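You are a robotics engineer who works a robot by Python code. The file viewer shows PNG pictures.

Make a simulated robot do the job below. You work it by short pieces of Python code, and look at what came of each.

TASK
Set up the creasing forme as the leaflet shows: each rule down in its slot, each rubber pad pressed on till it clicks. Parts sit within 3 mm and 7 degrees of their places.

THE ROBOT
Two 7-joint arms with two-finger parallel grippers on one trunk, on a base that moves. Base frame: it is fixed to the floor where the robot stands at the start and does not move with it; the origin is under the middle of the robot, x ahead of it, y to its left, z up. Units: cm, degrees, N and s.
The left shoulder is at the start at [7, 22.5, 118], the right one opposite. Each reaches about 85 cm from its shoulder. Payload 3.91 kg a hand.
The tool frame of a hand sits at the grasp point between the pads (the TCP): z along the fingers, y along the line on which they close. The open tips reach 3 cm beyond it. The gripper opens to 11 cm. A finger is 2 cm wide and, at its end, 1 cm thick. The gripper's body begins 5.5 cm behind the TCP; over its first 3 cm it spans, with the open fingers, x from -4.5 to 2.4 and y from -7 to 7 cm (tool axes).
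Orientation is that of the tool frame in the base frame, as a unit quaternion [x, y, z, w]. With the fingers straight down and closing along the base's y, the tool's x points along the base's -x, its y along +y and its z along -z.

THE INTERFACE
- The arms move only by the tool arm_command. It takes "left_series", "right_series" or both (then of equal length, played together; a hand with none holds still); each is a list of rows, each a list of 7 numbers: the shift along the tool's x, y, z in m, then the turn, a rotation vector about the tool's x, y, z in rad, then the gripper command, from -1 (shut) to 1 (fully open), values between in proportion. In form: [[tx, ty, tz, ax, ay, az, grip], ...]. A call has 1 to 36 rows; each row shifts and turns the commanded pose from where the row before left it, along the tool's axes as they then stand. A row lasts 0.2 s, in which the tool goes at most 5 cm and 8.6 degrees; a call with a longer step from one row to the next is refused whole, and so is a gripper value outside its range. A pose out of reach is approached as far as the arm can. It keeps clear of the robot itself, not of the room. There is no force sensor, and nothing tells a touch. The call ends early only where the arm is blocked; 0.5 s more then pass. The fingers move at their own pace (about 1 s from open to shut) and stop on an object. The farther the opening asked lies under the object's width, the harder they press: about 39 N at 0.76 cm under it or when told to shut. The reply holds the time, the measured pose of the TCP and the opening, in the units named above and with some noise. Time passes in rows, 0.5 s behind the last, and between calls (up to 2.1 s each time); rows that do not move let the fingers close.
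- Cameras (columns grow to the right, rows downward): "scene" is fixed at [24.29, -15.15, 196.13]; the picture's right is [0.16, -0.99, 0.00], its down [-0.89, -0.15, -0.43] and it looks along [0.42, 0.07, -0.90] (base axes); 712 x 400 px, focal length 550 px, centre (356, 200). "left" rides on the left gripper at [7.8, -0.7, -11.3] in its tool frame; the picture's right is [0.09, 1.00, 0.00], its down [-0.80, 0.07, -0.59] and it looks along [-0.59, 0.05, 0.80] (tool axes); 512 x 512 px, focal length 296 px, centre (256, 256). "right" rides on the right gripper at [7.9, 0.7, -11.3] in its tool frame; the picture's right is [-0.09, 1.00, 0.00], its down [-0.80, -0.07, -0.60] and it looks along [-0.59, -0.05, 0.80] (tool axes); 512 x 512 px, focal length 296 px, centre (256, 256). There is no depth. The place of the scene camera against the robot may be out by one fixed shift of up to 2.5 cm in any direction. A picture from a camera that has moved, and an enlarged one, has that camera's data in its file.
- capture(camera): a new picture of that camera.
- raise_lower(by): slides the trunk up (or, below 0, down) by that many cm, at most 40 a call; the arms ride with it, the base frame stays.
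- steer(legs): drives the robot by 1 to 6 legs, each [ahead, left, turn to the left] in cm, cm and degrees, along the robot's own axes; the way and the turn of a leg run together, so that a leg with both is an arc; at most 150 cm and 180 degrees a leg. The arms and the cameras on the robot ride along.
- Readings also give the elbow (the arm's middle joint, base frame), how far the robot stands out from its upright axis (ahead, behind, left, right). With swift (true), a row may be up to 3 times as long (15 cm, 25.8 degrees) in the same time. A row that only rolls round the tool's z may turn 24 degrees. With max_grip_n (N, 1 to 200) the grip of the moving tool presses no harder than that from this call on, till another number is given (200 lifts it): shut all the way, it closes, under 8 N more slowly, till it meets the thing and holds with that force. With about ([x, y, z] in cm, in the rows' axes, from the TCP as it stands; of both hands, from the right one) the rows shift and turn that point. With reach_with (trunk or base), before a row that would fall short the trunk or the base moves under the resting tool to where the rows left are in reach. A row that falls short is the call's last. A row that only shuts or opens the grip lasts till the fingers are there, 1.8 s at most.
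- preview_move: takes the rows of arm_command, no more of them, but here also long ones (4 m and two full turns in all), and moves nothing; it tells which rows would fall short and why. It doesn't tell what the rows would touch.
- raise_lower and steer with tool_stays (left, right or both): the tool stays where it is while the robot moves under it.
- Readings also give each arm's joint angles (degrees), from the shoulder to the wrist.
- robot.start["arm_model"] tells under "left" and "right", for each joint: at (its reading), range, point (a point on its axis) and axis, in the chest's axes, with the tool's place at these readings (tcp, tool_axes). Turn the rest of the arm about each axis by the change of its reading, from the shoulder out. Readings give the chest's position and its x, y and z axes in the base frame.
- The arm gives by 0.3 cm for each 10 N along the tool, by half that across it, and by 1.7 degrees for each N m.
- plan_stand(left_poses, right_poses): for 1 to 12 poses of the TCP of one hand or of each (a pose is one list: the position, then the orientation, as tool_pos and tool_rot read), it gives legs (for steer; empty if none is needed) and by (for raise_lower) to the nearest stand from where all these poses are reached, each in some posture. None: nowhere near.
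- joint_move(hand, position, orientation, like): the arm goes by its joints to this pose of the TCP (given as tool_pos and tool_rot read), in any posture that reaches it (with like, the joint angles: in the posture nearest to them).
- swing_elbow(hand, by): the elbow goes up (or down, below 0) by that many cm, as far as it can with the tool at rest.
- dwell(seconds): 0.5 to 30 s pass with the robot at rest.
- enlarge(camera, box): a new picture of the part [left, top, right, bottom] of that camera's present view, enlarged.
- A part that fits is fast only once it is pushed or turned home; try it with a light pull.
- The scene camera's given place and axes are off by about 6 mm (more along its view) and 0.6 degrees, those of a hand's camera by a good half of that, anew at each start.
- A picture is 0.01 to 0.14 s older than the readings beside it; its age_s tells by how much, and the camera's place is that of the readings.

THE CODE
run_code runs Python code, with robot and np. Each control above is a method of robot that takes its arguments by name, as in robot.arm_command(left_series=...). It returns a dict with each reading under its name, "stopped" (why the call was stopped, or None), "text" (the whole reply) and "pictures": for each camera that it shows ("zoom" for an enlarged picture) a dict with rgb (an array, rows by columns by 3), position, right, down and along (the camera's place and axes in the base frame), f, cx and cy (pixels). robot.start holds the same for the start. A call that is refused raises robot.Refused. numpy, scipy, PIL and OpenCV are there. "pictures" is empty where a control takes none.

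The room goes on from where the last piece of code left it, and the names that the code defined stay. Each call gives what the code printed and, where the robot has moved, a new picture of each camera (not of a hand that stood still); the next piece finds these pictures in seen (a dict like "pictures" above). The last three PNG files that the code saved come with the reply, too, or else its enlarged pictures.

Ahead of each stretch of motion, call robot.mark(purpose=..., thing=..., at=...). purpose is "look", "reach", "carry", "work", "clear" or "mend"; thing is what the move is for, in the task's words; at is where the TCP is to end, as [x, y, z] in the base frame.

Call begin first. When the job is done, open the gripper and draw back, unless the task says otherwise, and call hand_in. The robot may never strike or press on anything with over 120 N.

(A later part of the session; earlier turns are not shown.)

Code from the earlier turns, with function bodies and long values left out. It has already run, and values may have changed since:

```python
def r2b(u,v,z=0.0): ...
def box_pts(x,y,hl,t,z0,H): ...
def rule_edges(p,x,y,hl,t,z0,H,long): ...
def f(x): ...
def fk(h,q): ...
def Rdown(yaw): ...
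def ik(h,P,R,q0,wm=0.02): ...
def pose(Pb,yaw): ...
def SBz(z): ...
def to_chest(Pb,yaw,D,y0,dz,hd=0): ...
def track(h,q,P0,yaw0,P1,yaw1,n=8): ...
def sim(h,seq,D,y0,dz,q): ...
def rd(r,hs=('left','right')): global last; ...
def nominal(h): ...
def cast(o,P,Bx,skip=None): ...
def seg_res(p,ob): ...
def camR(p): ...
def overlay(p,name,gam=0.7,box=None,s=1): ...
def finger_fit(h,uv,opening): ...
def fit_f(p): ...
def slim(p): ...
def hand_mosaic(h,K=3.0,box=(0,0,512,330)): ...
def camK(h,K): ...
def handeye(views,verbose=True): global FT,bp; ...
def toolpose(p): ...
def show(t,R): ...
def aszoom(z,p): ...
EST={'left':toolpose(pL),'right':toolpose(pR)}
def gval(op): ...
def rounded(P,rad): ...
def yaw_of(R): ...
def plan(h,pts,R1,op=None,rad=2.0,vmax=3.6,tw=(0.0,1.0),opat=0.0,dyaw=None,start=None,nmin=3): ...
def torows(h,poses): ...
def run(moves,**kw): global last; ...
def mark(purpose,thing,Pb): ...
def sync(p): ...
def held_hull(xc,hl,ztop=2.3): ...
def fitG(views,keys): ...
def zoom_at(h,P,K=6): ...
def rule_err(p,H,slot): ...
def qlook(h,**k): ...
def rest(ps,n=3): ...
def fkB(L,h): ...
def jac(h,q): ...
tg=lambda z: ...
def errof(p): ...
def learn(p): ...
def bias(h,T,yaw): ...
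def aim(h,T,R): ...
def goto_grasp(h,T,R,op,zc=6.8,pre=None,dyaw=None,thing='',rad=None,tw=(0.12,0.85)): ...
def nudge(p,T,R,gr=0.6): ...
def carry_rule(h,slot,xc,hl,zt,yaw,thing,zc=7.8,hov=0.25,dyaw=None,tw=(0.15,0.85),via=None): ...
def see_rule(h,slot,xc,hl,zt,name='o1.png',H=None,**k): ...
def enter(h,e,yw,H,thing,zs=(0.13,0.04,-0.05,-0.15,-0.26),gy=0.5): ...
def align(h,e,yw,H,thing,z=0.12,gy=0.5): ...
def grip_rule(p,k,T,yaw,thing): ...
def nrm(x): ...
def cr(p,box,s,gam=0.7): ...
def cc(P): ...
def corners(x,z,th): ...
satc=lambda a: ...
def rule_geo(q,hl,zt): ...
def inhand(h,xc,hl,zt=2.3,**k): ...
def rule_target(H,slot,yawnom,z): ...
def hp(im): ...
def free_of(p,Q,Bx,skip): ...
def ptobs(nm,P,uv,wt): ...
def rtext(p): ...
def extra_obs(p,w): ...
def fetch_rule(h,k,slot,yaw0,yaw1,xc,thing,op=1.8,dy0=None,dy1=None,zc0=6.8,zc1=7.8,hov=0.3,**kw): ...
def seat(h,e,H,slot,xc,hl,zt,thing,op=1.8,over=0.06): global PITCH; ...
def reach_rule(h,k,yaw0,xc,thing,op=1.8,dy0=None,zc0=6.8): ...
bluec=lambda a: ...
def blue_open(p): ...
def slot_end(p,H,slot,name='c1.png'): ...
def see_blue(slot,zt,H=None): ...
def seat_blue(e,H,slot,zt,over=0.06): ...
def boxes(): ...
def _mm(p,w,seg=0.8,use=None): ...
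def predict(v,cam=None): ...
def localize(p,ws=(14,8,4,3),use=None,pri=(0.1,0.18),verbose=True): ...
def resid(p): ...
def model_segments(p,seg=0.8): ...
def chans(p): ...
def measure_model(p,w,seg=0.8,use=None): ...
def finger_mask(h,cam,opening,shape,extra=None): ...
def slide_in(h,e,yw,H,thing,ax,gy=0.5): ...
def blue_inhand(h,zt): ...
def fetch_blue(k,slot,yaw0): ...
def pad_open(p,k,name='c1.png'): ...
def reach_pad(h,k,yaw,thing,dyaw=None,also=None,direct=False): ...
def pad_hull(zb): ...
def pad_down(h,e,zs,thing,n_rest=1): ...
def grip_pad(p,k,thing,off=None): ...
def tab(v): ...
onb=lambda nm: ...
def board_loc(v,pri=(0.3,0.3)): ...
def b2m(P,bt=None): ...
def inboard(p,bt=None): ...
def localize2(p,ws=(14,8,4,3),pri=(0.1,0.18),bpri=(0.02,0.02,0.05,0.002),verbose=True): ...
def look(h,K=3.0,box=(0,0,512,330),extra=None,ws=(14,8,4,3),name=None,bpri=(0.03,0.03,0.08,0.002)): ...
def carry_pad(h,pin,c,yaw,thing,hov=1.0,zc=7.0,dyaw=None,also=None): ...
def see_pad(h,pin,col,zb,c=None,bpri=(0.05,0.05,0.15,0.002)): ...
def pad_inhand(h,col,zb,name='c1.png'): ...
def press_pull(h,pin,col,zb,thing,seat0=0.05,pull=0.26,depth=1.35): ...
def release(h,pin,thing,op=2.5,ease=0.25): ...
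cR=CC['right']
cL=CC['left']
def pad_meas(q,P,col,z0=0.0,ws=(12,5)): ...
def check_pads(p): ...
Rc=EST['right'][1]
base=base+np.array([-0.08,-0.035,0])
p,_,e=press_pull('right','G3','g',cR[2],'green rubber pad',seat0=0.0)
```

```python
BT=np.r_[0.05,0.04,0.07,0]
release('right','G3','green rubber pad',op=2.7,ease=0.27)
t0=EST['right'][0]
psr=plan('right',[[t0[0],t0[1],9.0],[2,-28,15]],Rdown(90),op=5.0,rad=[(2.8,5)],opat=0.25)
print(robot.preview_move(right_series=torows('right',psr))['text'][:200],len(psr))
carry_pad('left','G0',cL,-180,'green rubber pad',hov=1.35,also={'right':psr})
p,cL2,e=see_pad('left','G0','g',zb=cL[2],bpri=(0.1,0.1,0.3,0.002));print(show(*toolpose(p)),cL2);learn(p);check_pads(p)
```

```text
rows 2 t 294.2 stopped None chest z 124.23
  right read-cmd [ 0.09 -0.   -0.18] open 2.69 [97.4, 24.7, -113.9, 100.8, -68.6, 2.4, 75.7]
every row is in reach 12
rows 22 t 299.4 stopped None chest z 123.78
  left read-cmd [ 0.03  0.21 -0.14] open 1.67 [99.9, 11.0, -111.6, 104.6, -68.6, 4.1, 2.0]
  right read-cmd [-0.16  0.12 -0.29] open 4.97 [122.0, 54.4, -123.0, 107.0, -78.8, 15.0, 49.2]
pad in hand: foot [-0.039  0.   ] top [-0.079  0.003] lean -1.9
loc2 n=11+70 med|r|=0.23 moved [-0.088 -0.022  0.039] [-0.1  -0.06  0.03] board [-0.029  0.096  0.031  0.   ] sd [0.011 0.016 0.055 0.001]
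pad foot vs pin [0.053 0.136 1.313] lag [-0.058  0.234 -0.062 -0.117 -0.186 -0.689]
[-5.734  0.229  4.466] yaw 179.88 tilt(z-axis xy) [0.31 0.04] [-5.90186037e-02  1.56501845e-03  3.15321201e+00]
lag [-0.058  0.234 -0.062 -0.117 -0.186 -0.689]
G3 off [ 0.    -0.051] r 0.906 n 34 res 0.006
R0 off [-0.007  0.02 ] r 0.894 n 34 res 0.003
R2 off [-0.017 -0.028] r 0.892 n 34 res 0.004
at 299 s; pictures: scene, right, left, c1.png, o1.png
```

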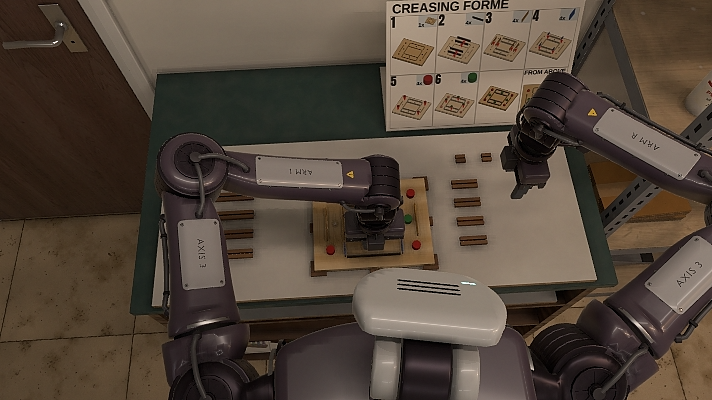

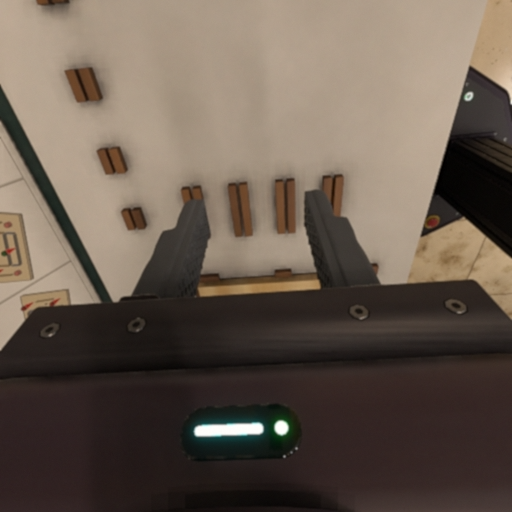

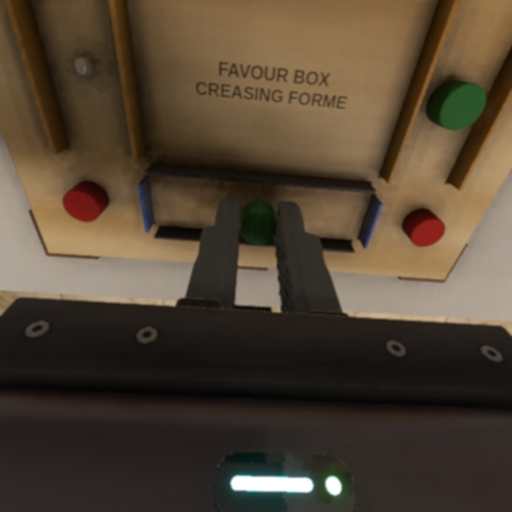

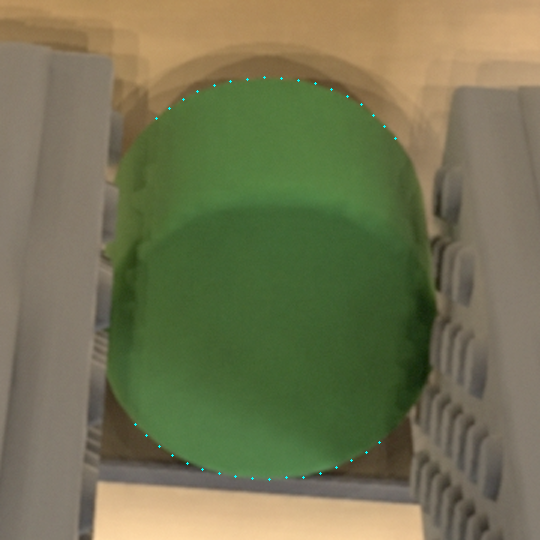

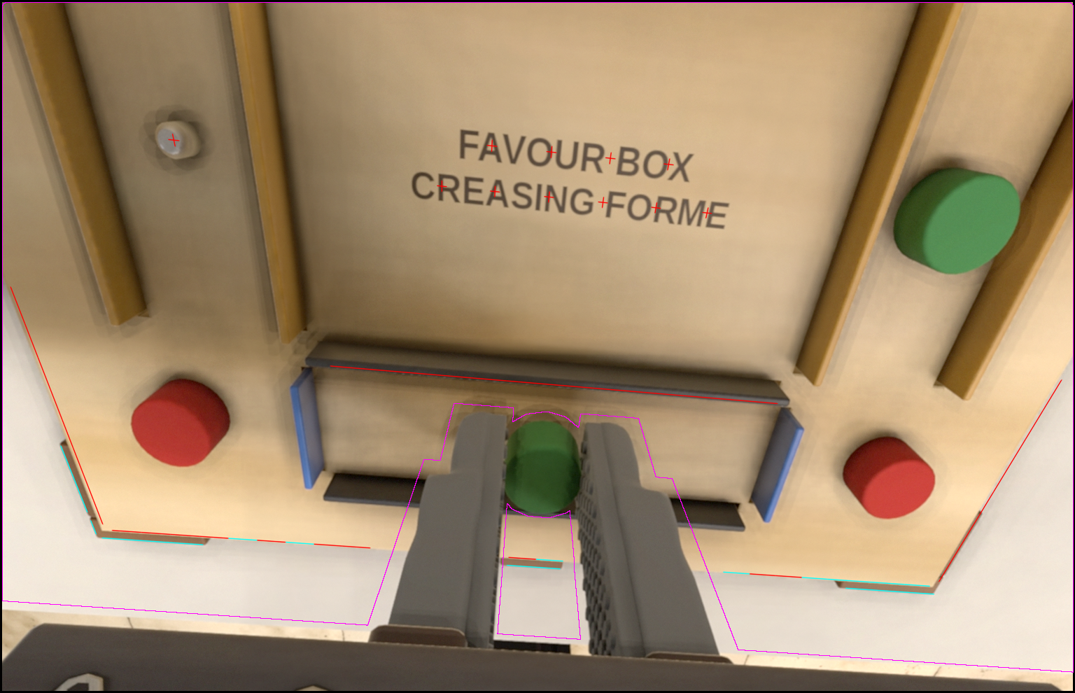

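```python
BT=np.r_[p['bt'][:3],0]
e[0]+=0.015
base=pad_down('left',e,[1.1,0.8,0.5,0.25],'green rubber pad');Rc=EST['left'][1]
p,_,e=see_pad('left','G0','g',zb=cL[2]);check_pads(p)
if abs(e[2]-0.25)<0.14 and np.hypot(*e[:2])<0.12:
    p,_,e=press_pull('left','G0','g',cL[2],'green rubber pad',seat0=0.0,pull=0.24);check_pads(p)
```

```text
rows 5 t 300.7 stopped None chest z 124.4
  left read-cmd [ 0.06  0.09 -0.08] open 1.67 [98.3, 9.9, -112.9, 103.1, -67.4, 2.7, 1.6]
pad in hand: foot [-0.038 -0.002] top [-0.091  0.008] lean -2.5
loc2 n=10+66 med|r|=0.27 moved [-0.163  0.052  0.027] [-0.01 -0.07 -0.05] board [-0.03   0.097  0.005  0.   ] sd [0.011 0.015 0.047 0.001]
pad foot vs pin [-0.019 -0.055  0.232] lag [-0.055  0.176 -0.08   0.002 -0.141 -0.691]
G3 off [ 0.002 -0.059] r 0.910 n 34 res 0.006
R0 off [-0.021  0.026] r 0.898 n 34 res 0.003
R2 off [-0.015 -0.039] r 0.896 n 34 res 0.004
rows 4 t 301.6 stopped None chest z 124.43
  left read-cmd [0.14 0.1  1.2 ] open 1.67 [97.7, 9.5, -113.2, 102.2, -67.3, 2.4, 1.1]
pad in hand: foot [-0.045  0.002] top [-0.096  0.015] lean -2.4
loc2 n=10+61 med|r|=0.28 moved [-0.203  0.087  0.015] [-0.04 -0.   -0.08] board [-0.029  0.086  0.061  0.   ] sd [0.011 0.015 0.048 0.001]
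pad foot vs pin [-0.038 -0.014 -0.025] lag [-0.081  0.205  1.263  0.032 -0.388 -0.685]
rows 4 t 302.6 stopped None chest z 124.35
  left read-cmd [ 0.01  0.18 -0.39] open 1.67 [97.9, 10.1, -112.9, 103.2, -67.5, 2.4, 1.4]
pad in hand: foot [-0.048  0.004] top [-0.101  0.011] lean -2.5
loc2 n=13+54 med|r|=0.26 moved [-0.081 -0.021  0.09 ] [-0.03 -0.13  0.02] board [0.031 0.052 0.06  0.118] sd [0.011 0.015 0.049 0.012]
pad foot vs pin [-0.042 -0.011 -0.021] lag [-0.008  0.178 -0.181 -0.069 -0.149 -0.685]
foot rose over board by 0.004, board rose 0.118, lag -0.181
G3 off [ 0.001 -0.068] r 0.915 n 28 res 0.007
R0 off [-0.012  0.027] r 0.899 n 34 res 0.003
R2 off [-0.028 -0.05 ] r 0.898 n 34 res 0.004
at 303 s; pictures: scene, left, c1.png, o1.png
```

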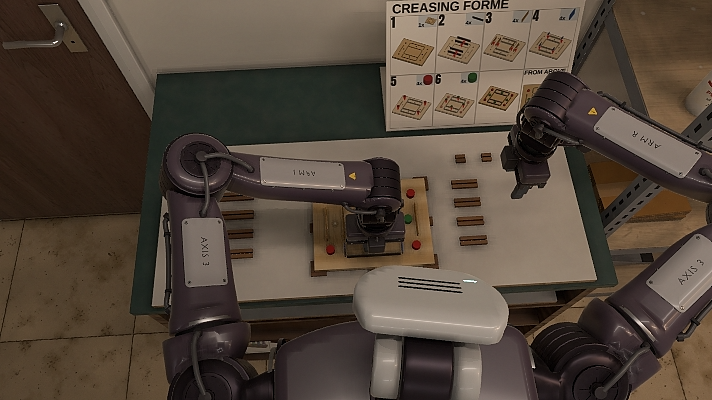

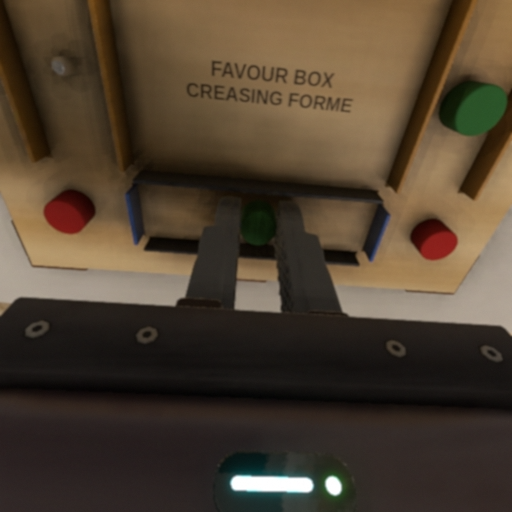

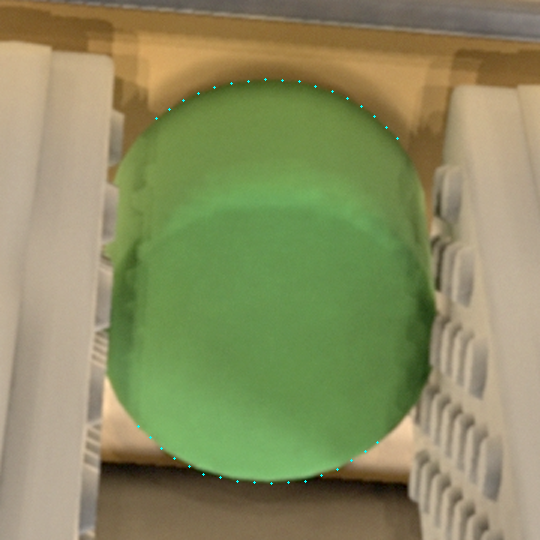

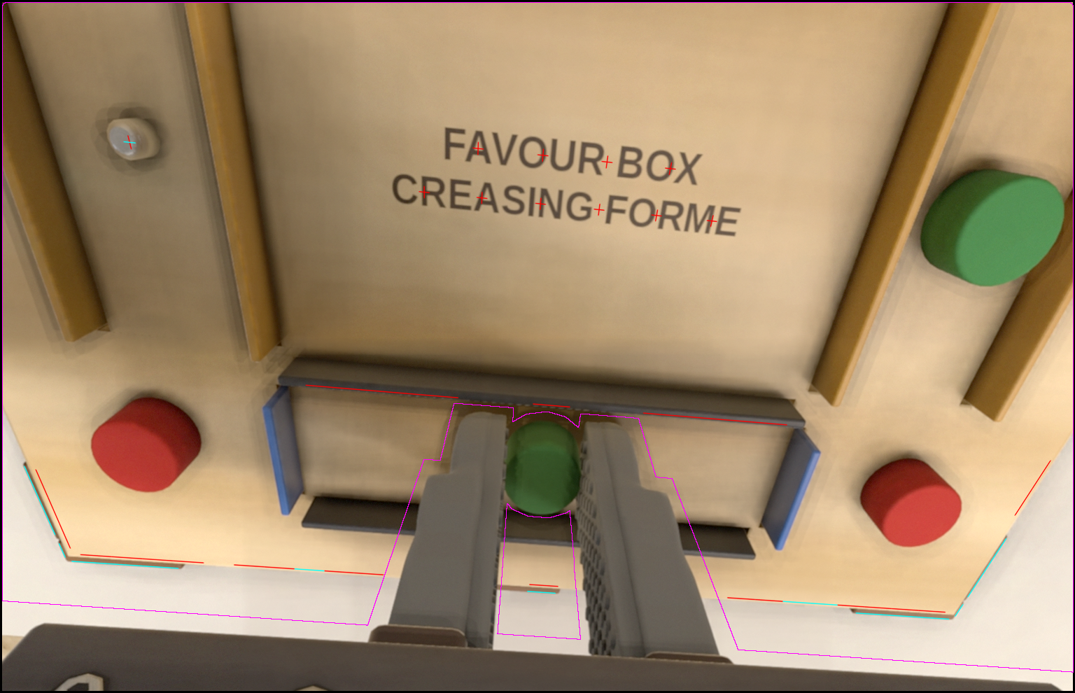

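```python
BT=np.r_[p['bt'][:3],0]
release('left','G0','green rubber pad',op=2.7,ease=0.27)
p,c=reach_pad('left','g2',-180,'green rubber pad')
```

```text
rows 2 t 303.5 stopped None chest z 124.39
  left read-cmd [ 0.19  0.15 -0.05] open 2.68 [97.8, 10.1, -112.9, 102.7, -67.4, 2.6, 1.1]
rows 13 t 306.4 stopped None chest z 123.96
  left read-cmd [ 0.15 -0.05  0.04] open 2.98 [95.2, 1.3, -122.9, 55.6, -64.8, 22.2, -32.8]
loc2 n=33+15 med|r|=0.47 moved [-0.118 -0.023 -0.099] [ 0.08  0.05 -0.  ] board [0.01  0.052 0.024 0.   ] sd [0.013 0.02  0.048 0.001]
[14.022  5.34   1.771] yaw 179.87 tilt(z-axis xy) [-0.35  0.18] want [14.0664086   5.48436711  1.77      ]
lag [ 0.038 -0.106 -0.055 -0.049  0.135 -0.69 ]
pad g2 at [14.063  5.503] r 0.890 model [14.066  5.484] n 39 med 0.27 tool frame [ 0.061 -0.152  3.221]
at 306 s; pictures: scene, left, o1.png, c1.png
```

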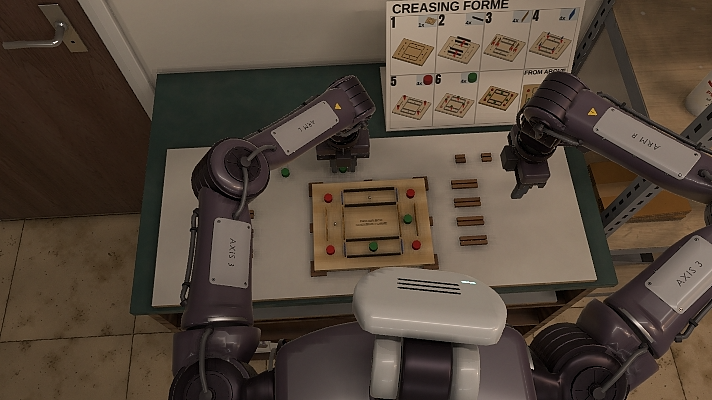

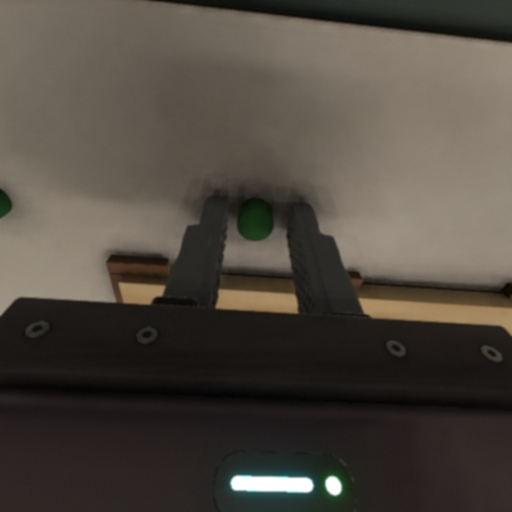

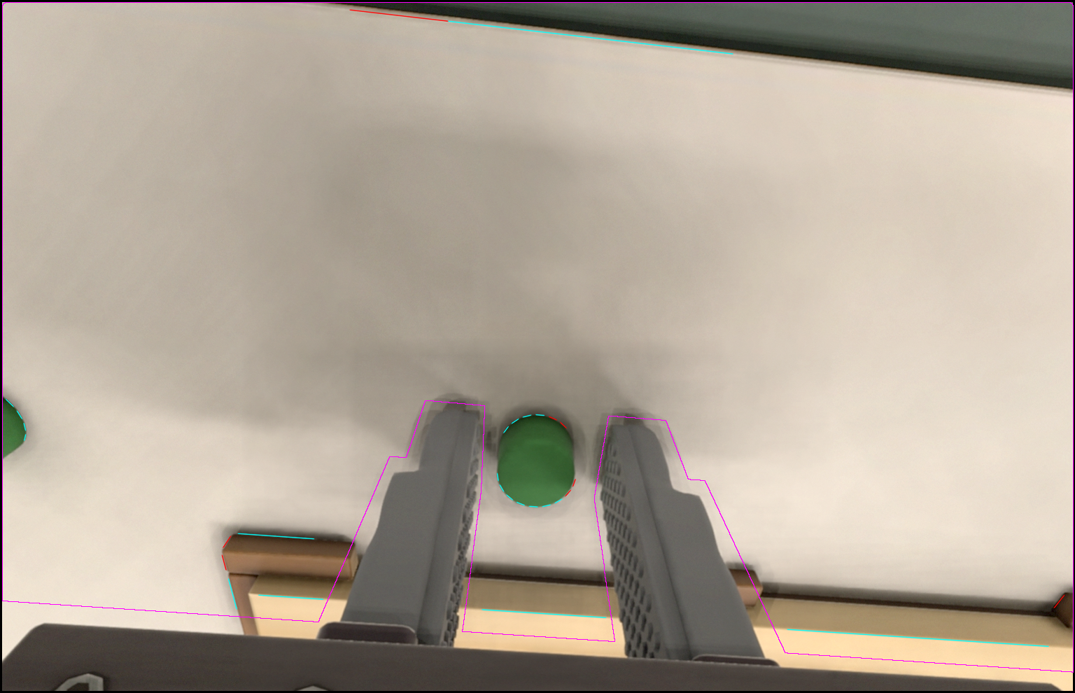

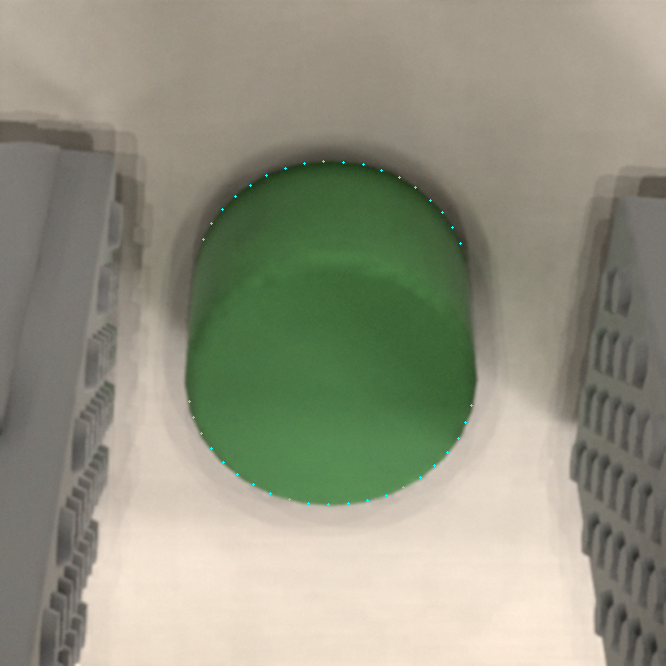

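```python
cL=grip_pad(p,'g2','green rubber pad');print(cL)
assert abs(cL[0])<0.25 and abs(cL[1])<0.1
carry_pad('left','G1',cL,-180,'green rubber pad',hov=1.35)
p,cL2,e=see_pad('left','G1','g',zb=cL[2],bpri=(0.1,0.1,0.3,0.002));print(show(*toolpose(p)),cL2);learn(p);check_pads(p)
```

```text
rows 1 t 307.2 stopped None chest z 123.96
  left read-cmd [ 0.12 -0.06  0.06] open 1.67 [95.1, 1.3, -122.8, 55.6, -65.0, 22.2, -32.3]
loc2 n=28+16 med|r|=0.11 moved [-0.084 -0.083 -0.041] [-0.04  0.06 -0.01] board [ 0.034  0.052  0.045 -0.   ] sd [0.011 0.02  0.046 0.001]
gripped at [14.044  5.304  1.822] yaw -179.59 tilt(z-axis xy) [-0.32  0.23] zb 3.272
pad in hand: foot [ 0.04  -0.024] top [0.023 0.009] lean -0.8
[ 0.03163751 -0.00777317  3.2716873 ]
rows 9 t 309.1 stopped None chest z 123.93
  left read-cmd [-0.03 -0.19 -0.03] open 1.67 [99.8, 4.0, -115.8, 77.4, -67.5, 14.9, -15.9]
pad in hand: foot [ 0.04  -0.028] top [0.013 0.011] lean -1.3
loc2 n=10+46 med|r|=0.48 moved [-0.008  0.04  -0.032] [ 0.    0.14 -0.05] board [ 0.046  0.049 -0.052  0.   ] sd [0.033 0.014 0.103 0.001]
pad foot vs pin [-0.038 -0.13   1.352] lag [ 0.01  -0.122 -0.043  0.03   0.445 -0.236]
[ 5.809 -0.106  4.624] yaw -179.61 tilt(z-axis xy) [-0.48  0.19] [ 0.02638297 -0.00818386  3.2716873 ]
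lag [ 0.01  -0.122 -0.043  0.03   0.445 -0.236]
G3 off [-0.068 -0.052] r 0.913 n 22 res 0.004
R1 off [-0.013  0.014] r 0.895 n 34 res 0.003
R3 off [-0.003 -0.034] r 0.893 n 34 res 0.003
at 309 s; pictures: scene, left, c0.png, c1.png, o1.png
```

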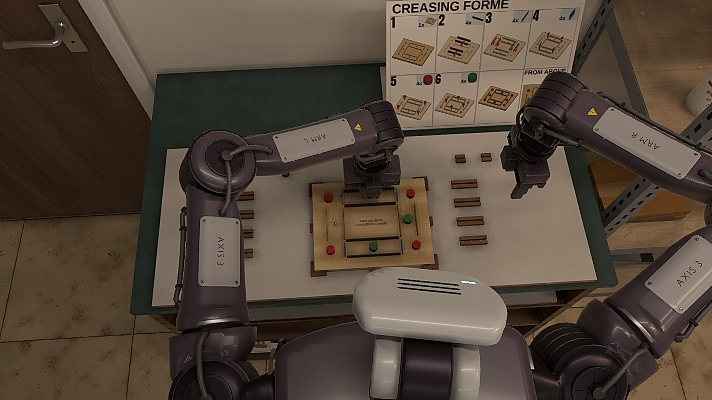

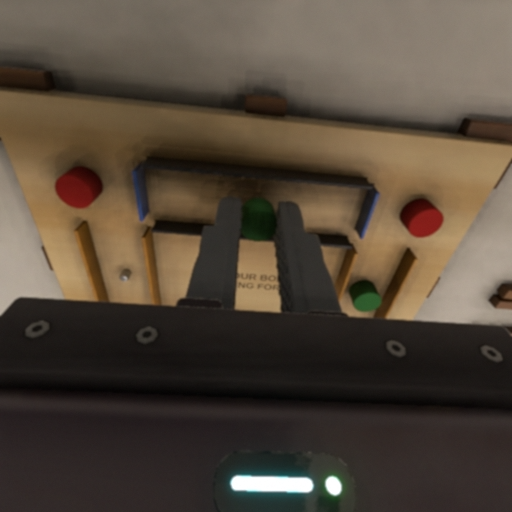

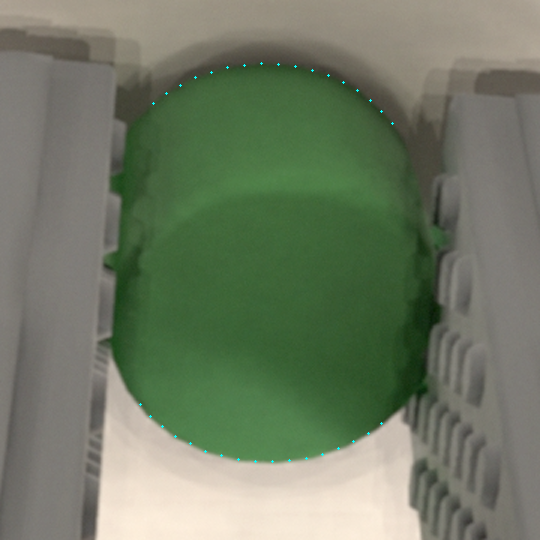

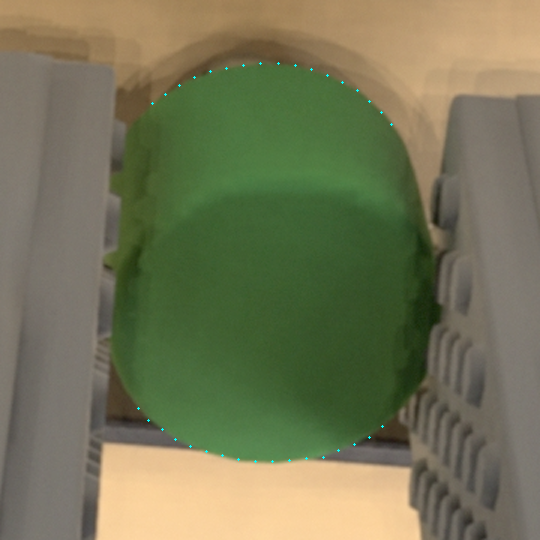

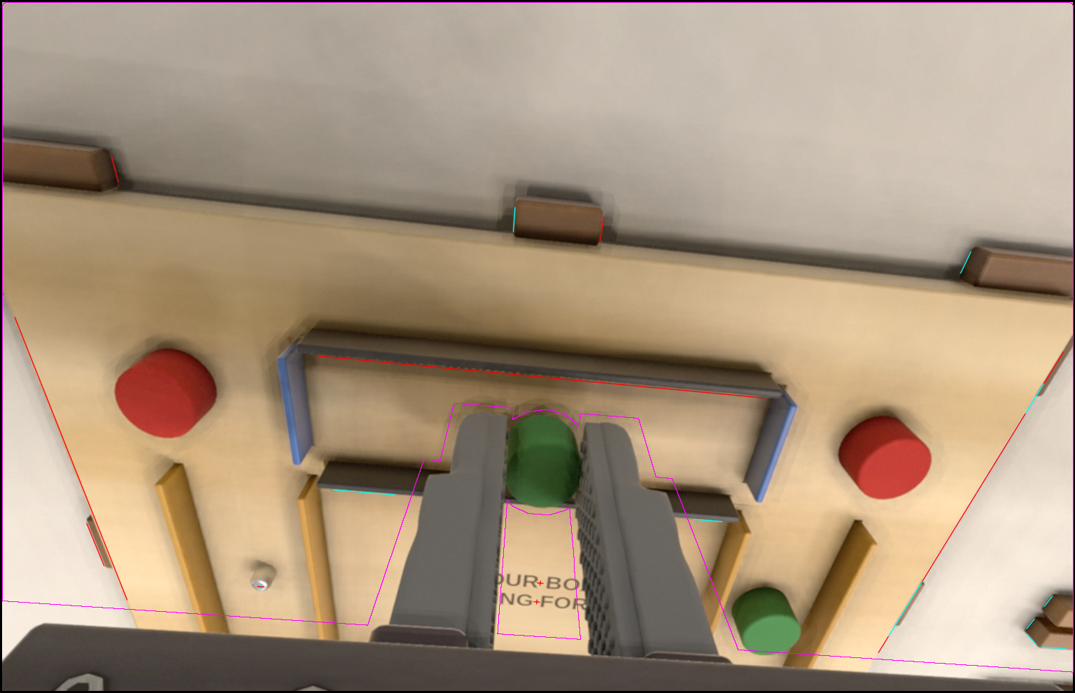

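```python
BT=np.r_[p['bt'][:3],0]
e[:2]=[-0.03,-0.105]
base=pad_down('left',e,[1.1,0.8,0.5,0.25],'green rubber pad');Rc=EST['left'][1]
p,_,e=see_pad('left','G1','g',zb=cL[2]);check_pads(p)
if abs(e[2]-0.25)<0.14 and np.hypot(*e[:2])<0.12:
    p,_,e=press_pull('left','G1','g',cL[2],'green rubber pad',seat0=0.0,pull=0.24);check_pads(p)
```

```text
rows 5 t 310.2 stopped None chest z 123.94
  left read-cmd [ 0.04 -0.12  0.25] open 1.67 [98.9, 4.1, -116.3, 77.4, -66.7, 13.8, -15.9]
pad in hand: foot [ 0.04  -0.023] top [-0.003  0.01 ] lean -2.1
loc2 n=8+42 med|r|=0.43 moved [-0.034 -0.064 -0.02 ] [-0.02  0.15 -0.06] board [ 0.058  0.066 -0.059  0.   ] sd [0.024 0.011 0.079 0.001]
pad foot vs pin [0.001 0.007 0.509] lag [ 0.016 -0.07   0.216  0.004  0.027 -0.326]
G3 off [-0.028 -0.02 ] r 0.865 n 17 res 0.003
R1 off [0.001 0.015] r 0.899 n 34 res 0.003
R3 off [-0.008 -0.046] r 0.895 n 34 res 0.003
at 310 s; pictures: scene, left, c1.png, o1.png
```

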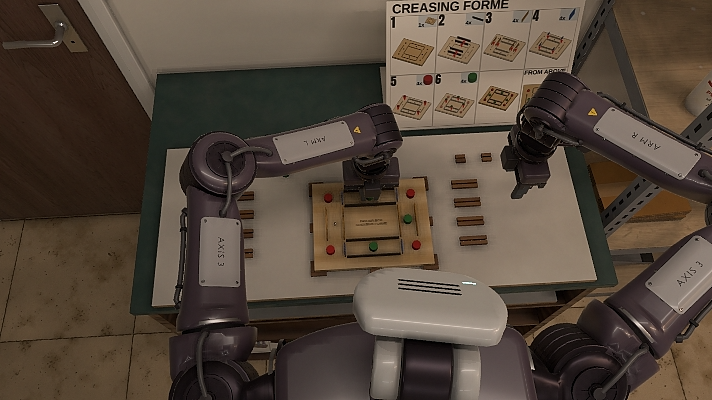

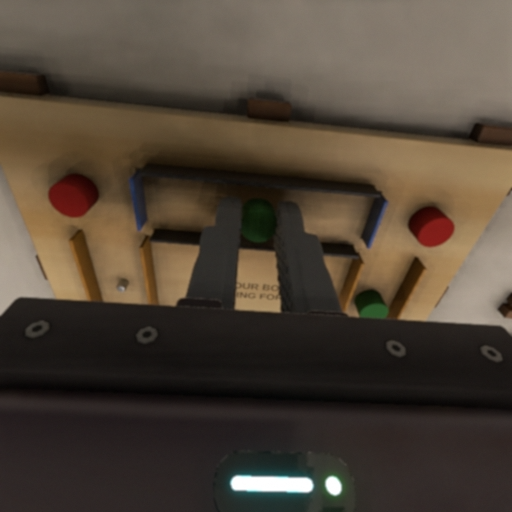

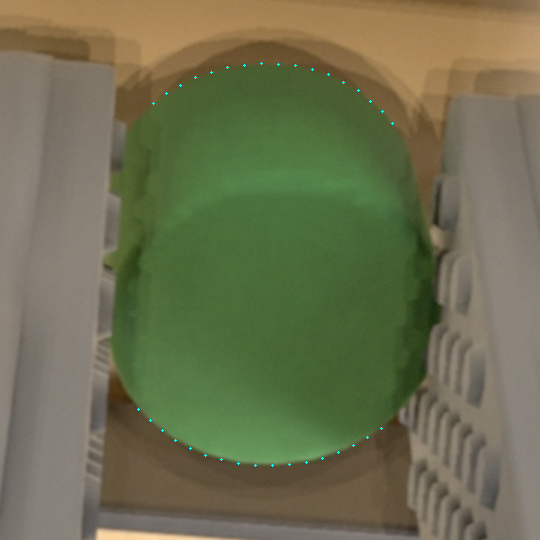

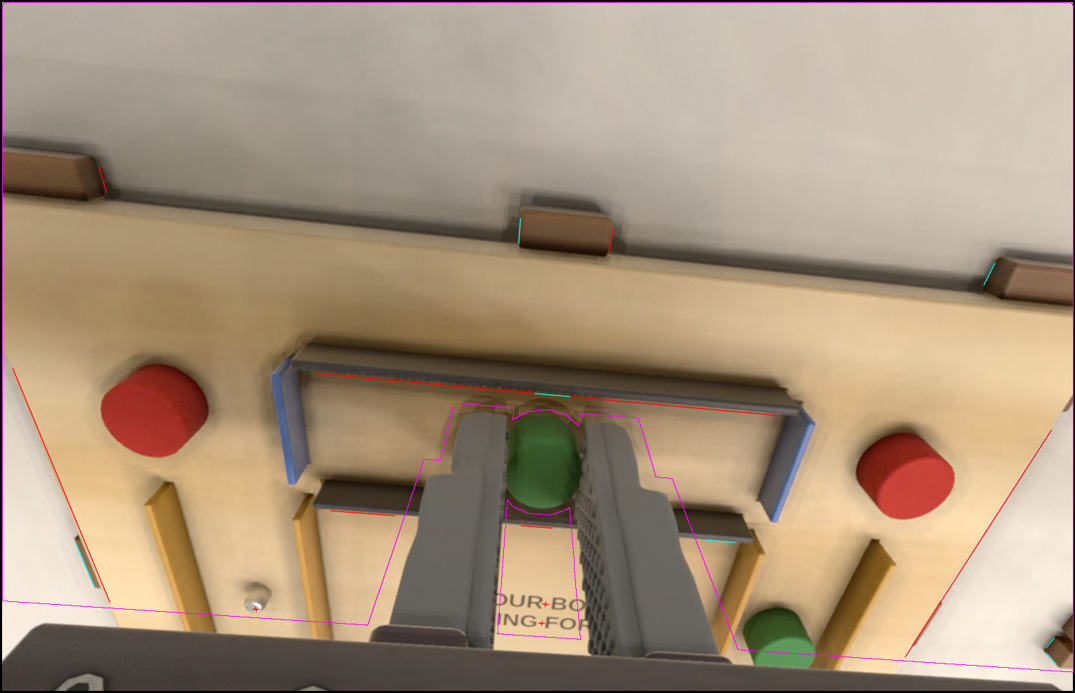

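```python
base=base+np.array([-0.03,-0.06,0])
r=run({'left':rest([(base+[0,0,0.25],Rc,0.),(base+[0,0,0.15],Rc,0.)],1)})
p,_,e=see_pad('left','G1','g',zb=cL[2]);check_pads(p)
if e[2]<0.33 and np.hypot(*e[:2])<0.12:
    p,_,e=press_pull('left','G1','g',cL[2],'green rubber pad',seat0=0.0,pull=0.24);check_pads(p)
```

```text
rows 3 t 310.9 stopped None chest z 123.93
  left read-cmd [ 0.04 -0.2  -0.02] open 1.67 [98.6, 3.9, -116.5, 77.2, -66.5, 13.6, -15.9]
pad in hand: foot [ 0.04  -0.023] top [-0.004  0.01 ] lean -2.1
loc2 n=7+35 med|r|=0.46 moved [-0.044  0.042  0.034] [-0.02  0.12 -0.08] board [ 0.057  0.067 -0.044  0.   ] sd [0.03  0.013 0.088 0.001]
pad foot vs pin [ 0.005 -0.019  0.226] lag [ 0.05  -0.035  0.033  0.03   0.062 -0.34 ]
G3 off [-0.027 -0.021] r 0.866 n 17 res 0.003
R1 off [0.014 0.008] r 0.899 n 34 res 0.003
R3 off [-0.006 -0.049] r 0.896 n 34 res 0.003
rows 4 t 311.9 stopped None chest z 124.05
  left read-cmd [ 0.05 -0.03  1.28] open 1.66 [97.9, 3.4, -116.7, 75.9, -66.2, 13.5, -16.5]
pad in hand: foot [ 0.018 -0.002] top [-0.032  0.005] lean -2.3
loc2 n=5+32 med|r|=0.38 moved [-0.03   0.     0.003] [ 0.    0.08 -0.1 ] board [ 0.053  0.073 -0.029  0.   ] sd [0.03  0.013 0.088 0.001]
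pad foot vs pin [-0.04  -0.025 -0.051] lag [ 0.009 -0.021  1.256 -0.041 -0.242 -0.177]
rows 4 t 312.9 stopped None chest z 123.98
  left read-cmd [-0.06 -0.09 -0.23] open 1.66 [98.4, 4.3, -116.2, 77.8, -66.5, 12.8, -15.7]
pad in hand: foot [0.015 0.008] top [-0.037  0.009] lean -2.5
loc2 n=8+31 med|r|=0.76 moved [ 0.025 -0.03   0.05 ] [ 0.03  0.15 -0.  ] board [ 0.039  0.068 -0.014  0.126] sd [0.03  0.012 0.091 0.015]
pad foot vs pin [-0.045 -0.017 -0.049] lag [-0.004 -0.014 -0.155  0.042 -0.208 -0.205]
foot rose over board by 0.002, board rose 0.126, lag -0.155
G3 off [ 0.01  -0.008] r 0.868 n 17 res 0.002
R1 off [-0.013  0.028] r 0.901 n 34 res 0.003
R3 off [ 0.001 -0.052] r 0.898 n 34 res 0.003
at 313 s; pictures: scene, left, c1.png, o1.png
```

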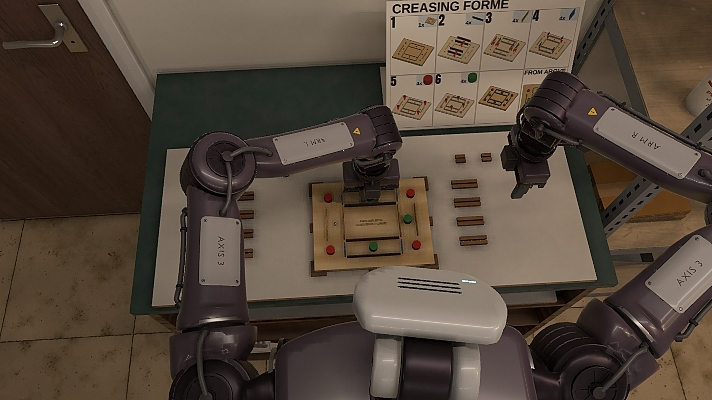

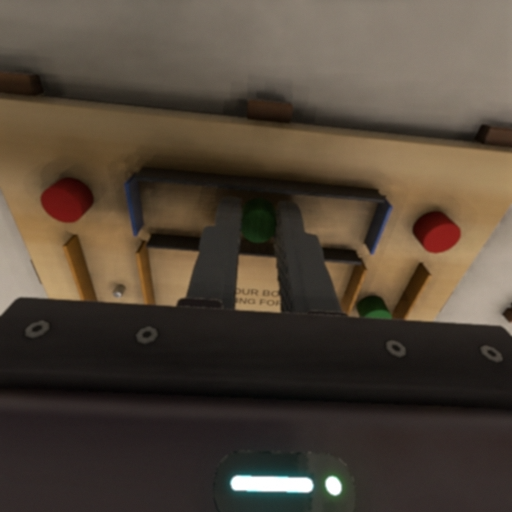

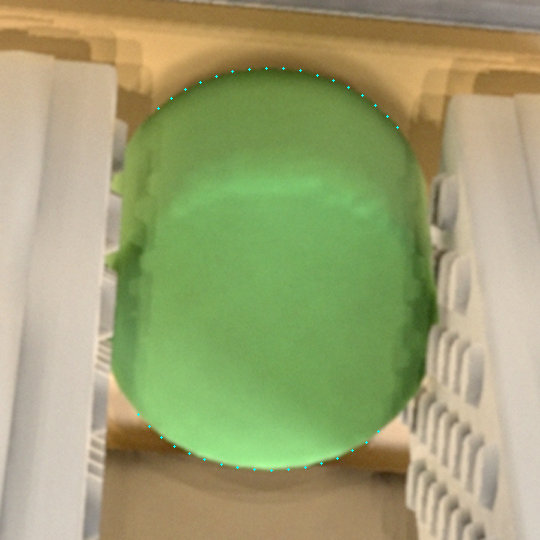

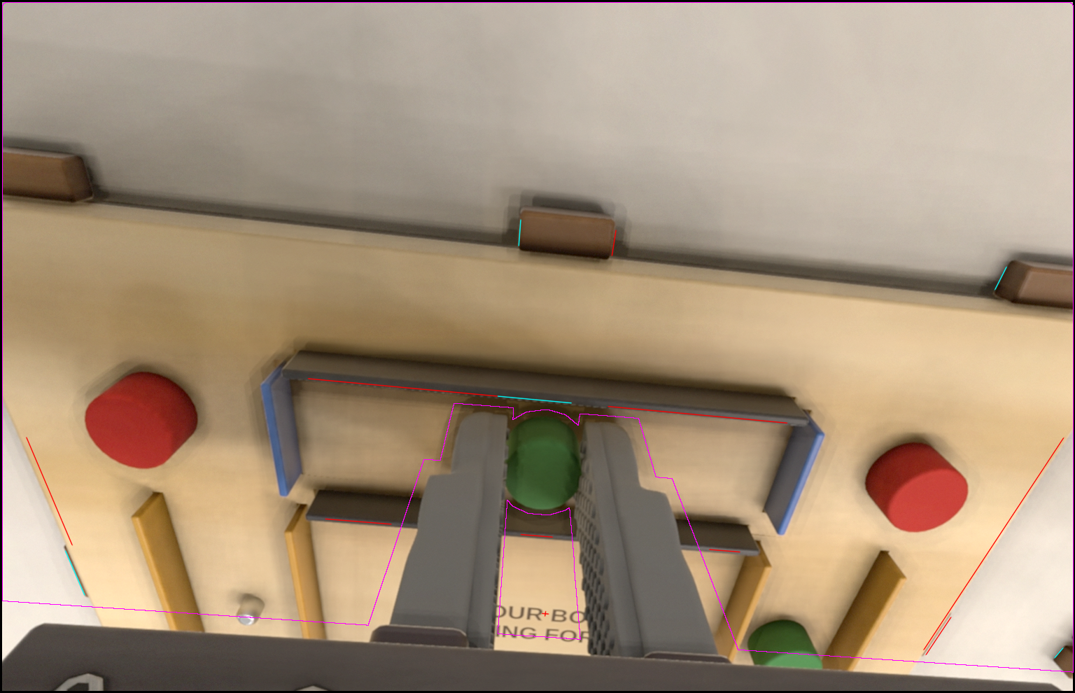

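```python
BT=np.r_[p['bt'][:3],0]
release('left','G1','green rubber pad',op=2.7,ease=0.27)
p,c=reach_pad('left','g1',-135,'green rubber pad',dyaw=45)
```

```text
rows 2 t 314.0 stopped None chest z 123.92
  left read-cmd [ 0.15 -0.17  0.07] open 2.64 [98.3, 3.7, -116.3, 76.9, -66.6, 13.4, -16.0]
rows 14 t 316.8 stopped None chest z 124.0
  left read-cmd [ 0.06  0.03 -0.14] open 3.05 [94.3, 22.5, -117.0, 66.5, -68.0, 13.4, 0.2]
loc2 n=48+0 med|r|=0.37 moved [-0.055 -0.121 -0.079] [-0.09  0.08 -0.03] board [ 0.039  0.068 -0.014  0.   ] sd [0.02  0.02  0.053 0.001]
[13.626 18.511  1.735] yaw -135.04 tilt(z-axis xy) [-0.25 -0.01] want [13.72842133 18.50032575  1.77      ]
lag [ 0.06  -0.04  -0.13  -0.215  0.206 -0.499]
pad g1 at [13.723 18.506] r 0.891 model [13.728 18.5  ] n 39 med 0.31 tool frame [0.076 0.082 3.184]
at 317 s; pictures: scene, left, o1.png, c1.png
```

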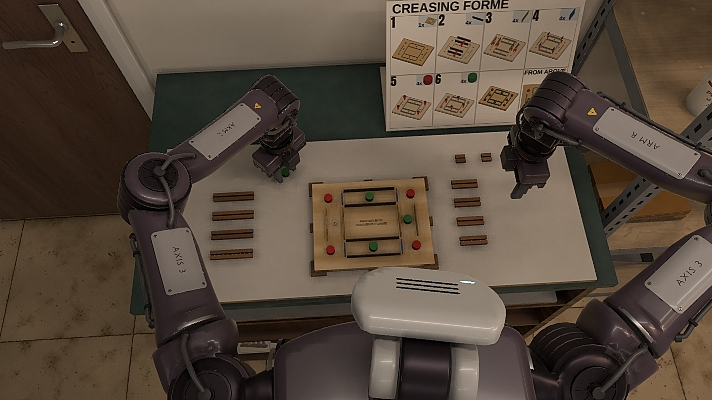

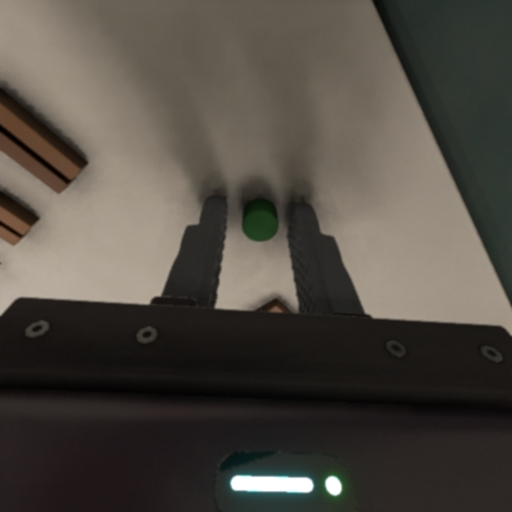

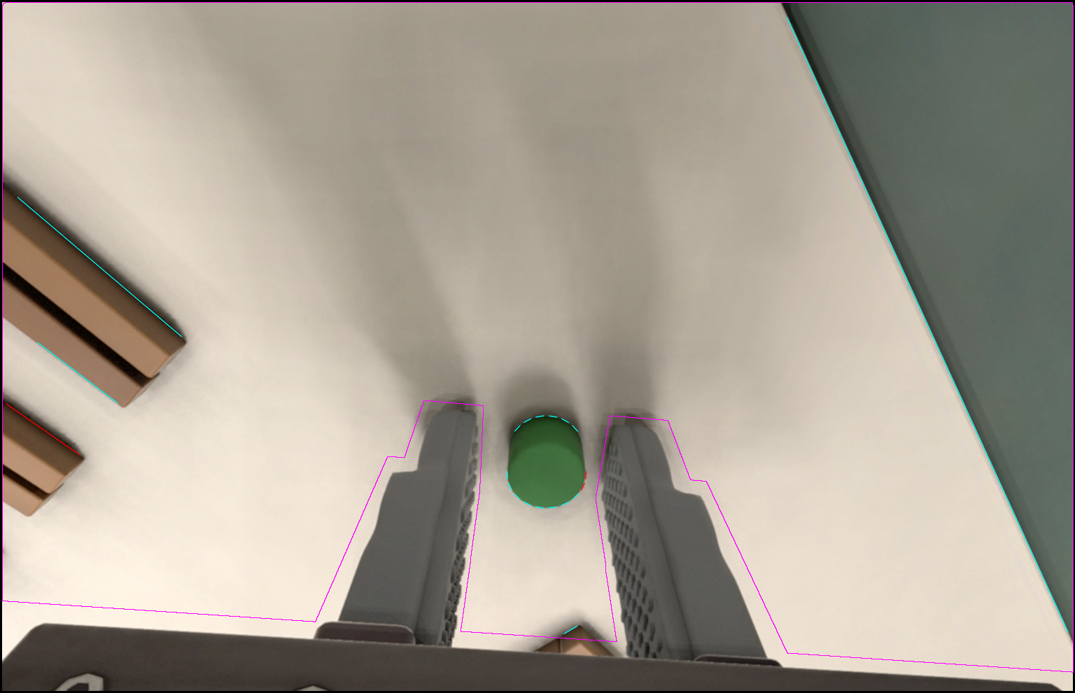

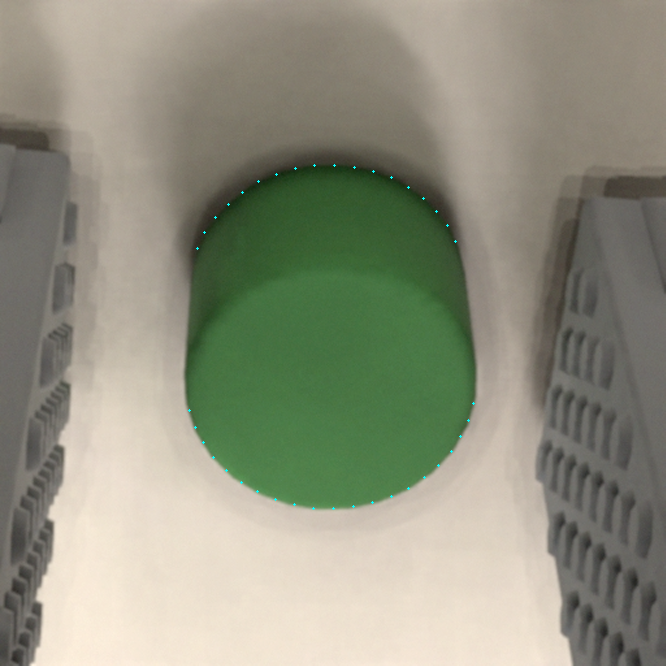

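```python
cL=grip_pad(p,'g1','green rubber pad');print(cL)
assert abs(cL[0])<0.25 and abs(cL[1])<0.1
carry_pad('left','G2',cL,-90,'green rubber pad',hov=1.35,dyaw=45)
p,cL2,e=see_pad('left','G2','g',zb=cL[2],bpri=(0.1,0.1,0.3,0.002));print(show(*toolpose(p)),cL2);learn(p);check_pads(p)
```

```text
rows 1 t 317.6 stopped None chest z 124.0
  left read-cmd [ 0.06  0.08 -0.14] open 1.7 [94.3, 22.6, -117.0, 66.6, -68.1, 13.4, 0.2]
loc2 n=30+0 med|r|=0.09 moved [-0.07   0.    -0.092] [-0.04  0.09 -0.01] board [ 0.039  0.068 -0.014  0.   ] sd [0.02  0.02  0.053 0.001]
gripped at [13.581 18.672  1.732] yaw -135.02 tilt(z-axis xy) [-0.36  0.1 ] zb 3.182
pad in hand: foot [0.058 0.01 ] top [0.036 0.   ] lean -1.0
[0.04714741 0.00501812 3.18154087]
rows 16 t 320.9 stopped None chest z 123.93
  left read-cmd [ 0.02 -0.13 -0.22] open 1.67 [99.3, 22.7, -112.7, 100.6, -69.8, 4.8, 76.4]
pad in hand: foot [0.048 0.009] top [ 0.033 -0.001] lean -0.7
loc2 n=8+31 med|r|=0.45 moved [-0.067  0.038  0.095] [ 0.09  0.15 -0.01] board [-0.004  0.034 -0.051  0.   ] sd [0.017 0.035 0.094 0.001]
pad foot vs pin [ 0.015 -0.143  1.295] lag [ 0.039 -0.129 -0.097 -0.109  0.177 -0.542]
[0.026 7.644 4.476] yaw -90.28 tilt(z-axis xy) [-0.22  0.12] [0.04029308 0.00366097 3.18154087]
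lag [ 0.039 -0.129 -0.097 -0.109  0.177 -0.542]
G0 off [ 0.019 -0.067] r 0.871 n 13 res 0.002
R0 off [ 0.012 -0.042] r 0.894 n 34 res 0.004
R1 off [ 0.034 -0.035] r 0.891 n 34 res 0.002
at 321 s; pictures: scene, left, c0.png, c1.png, o1.png
```

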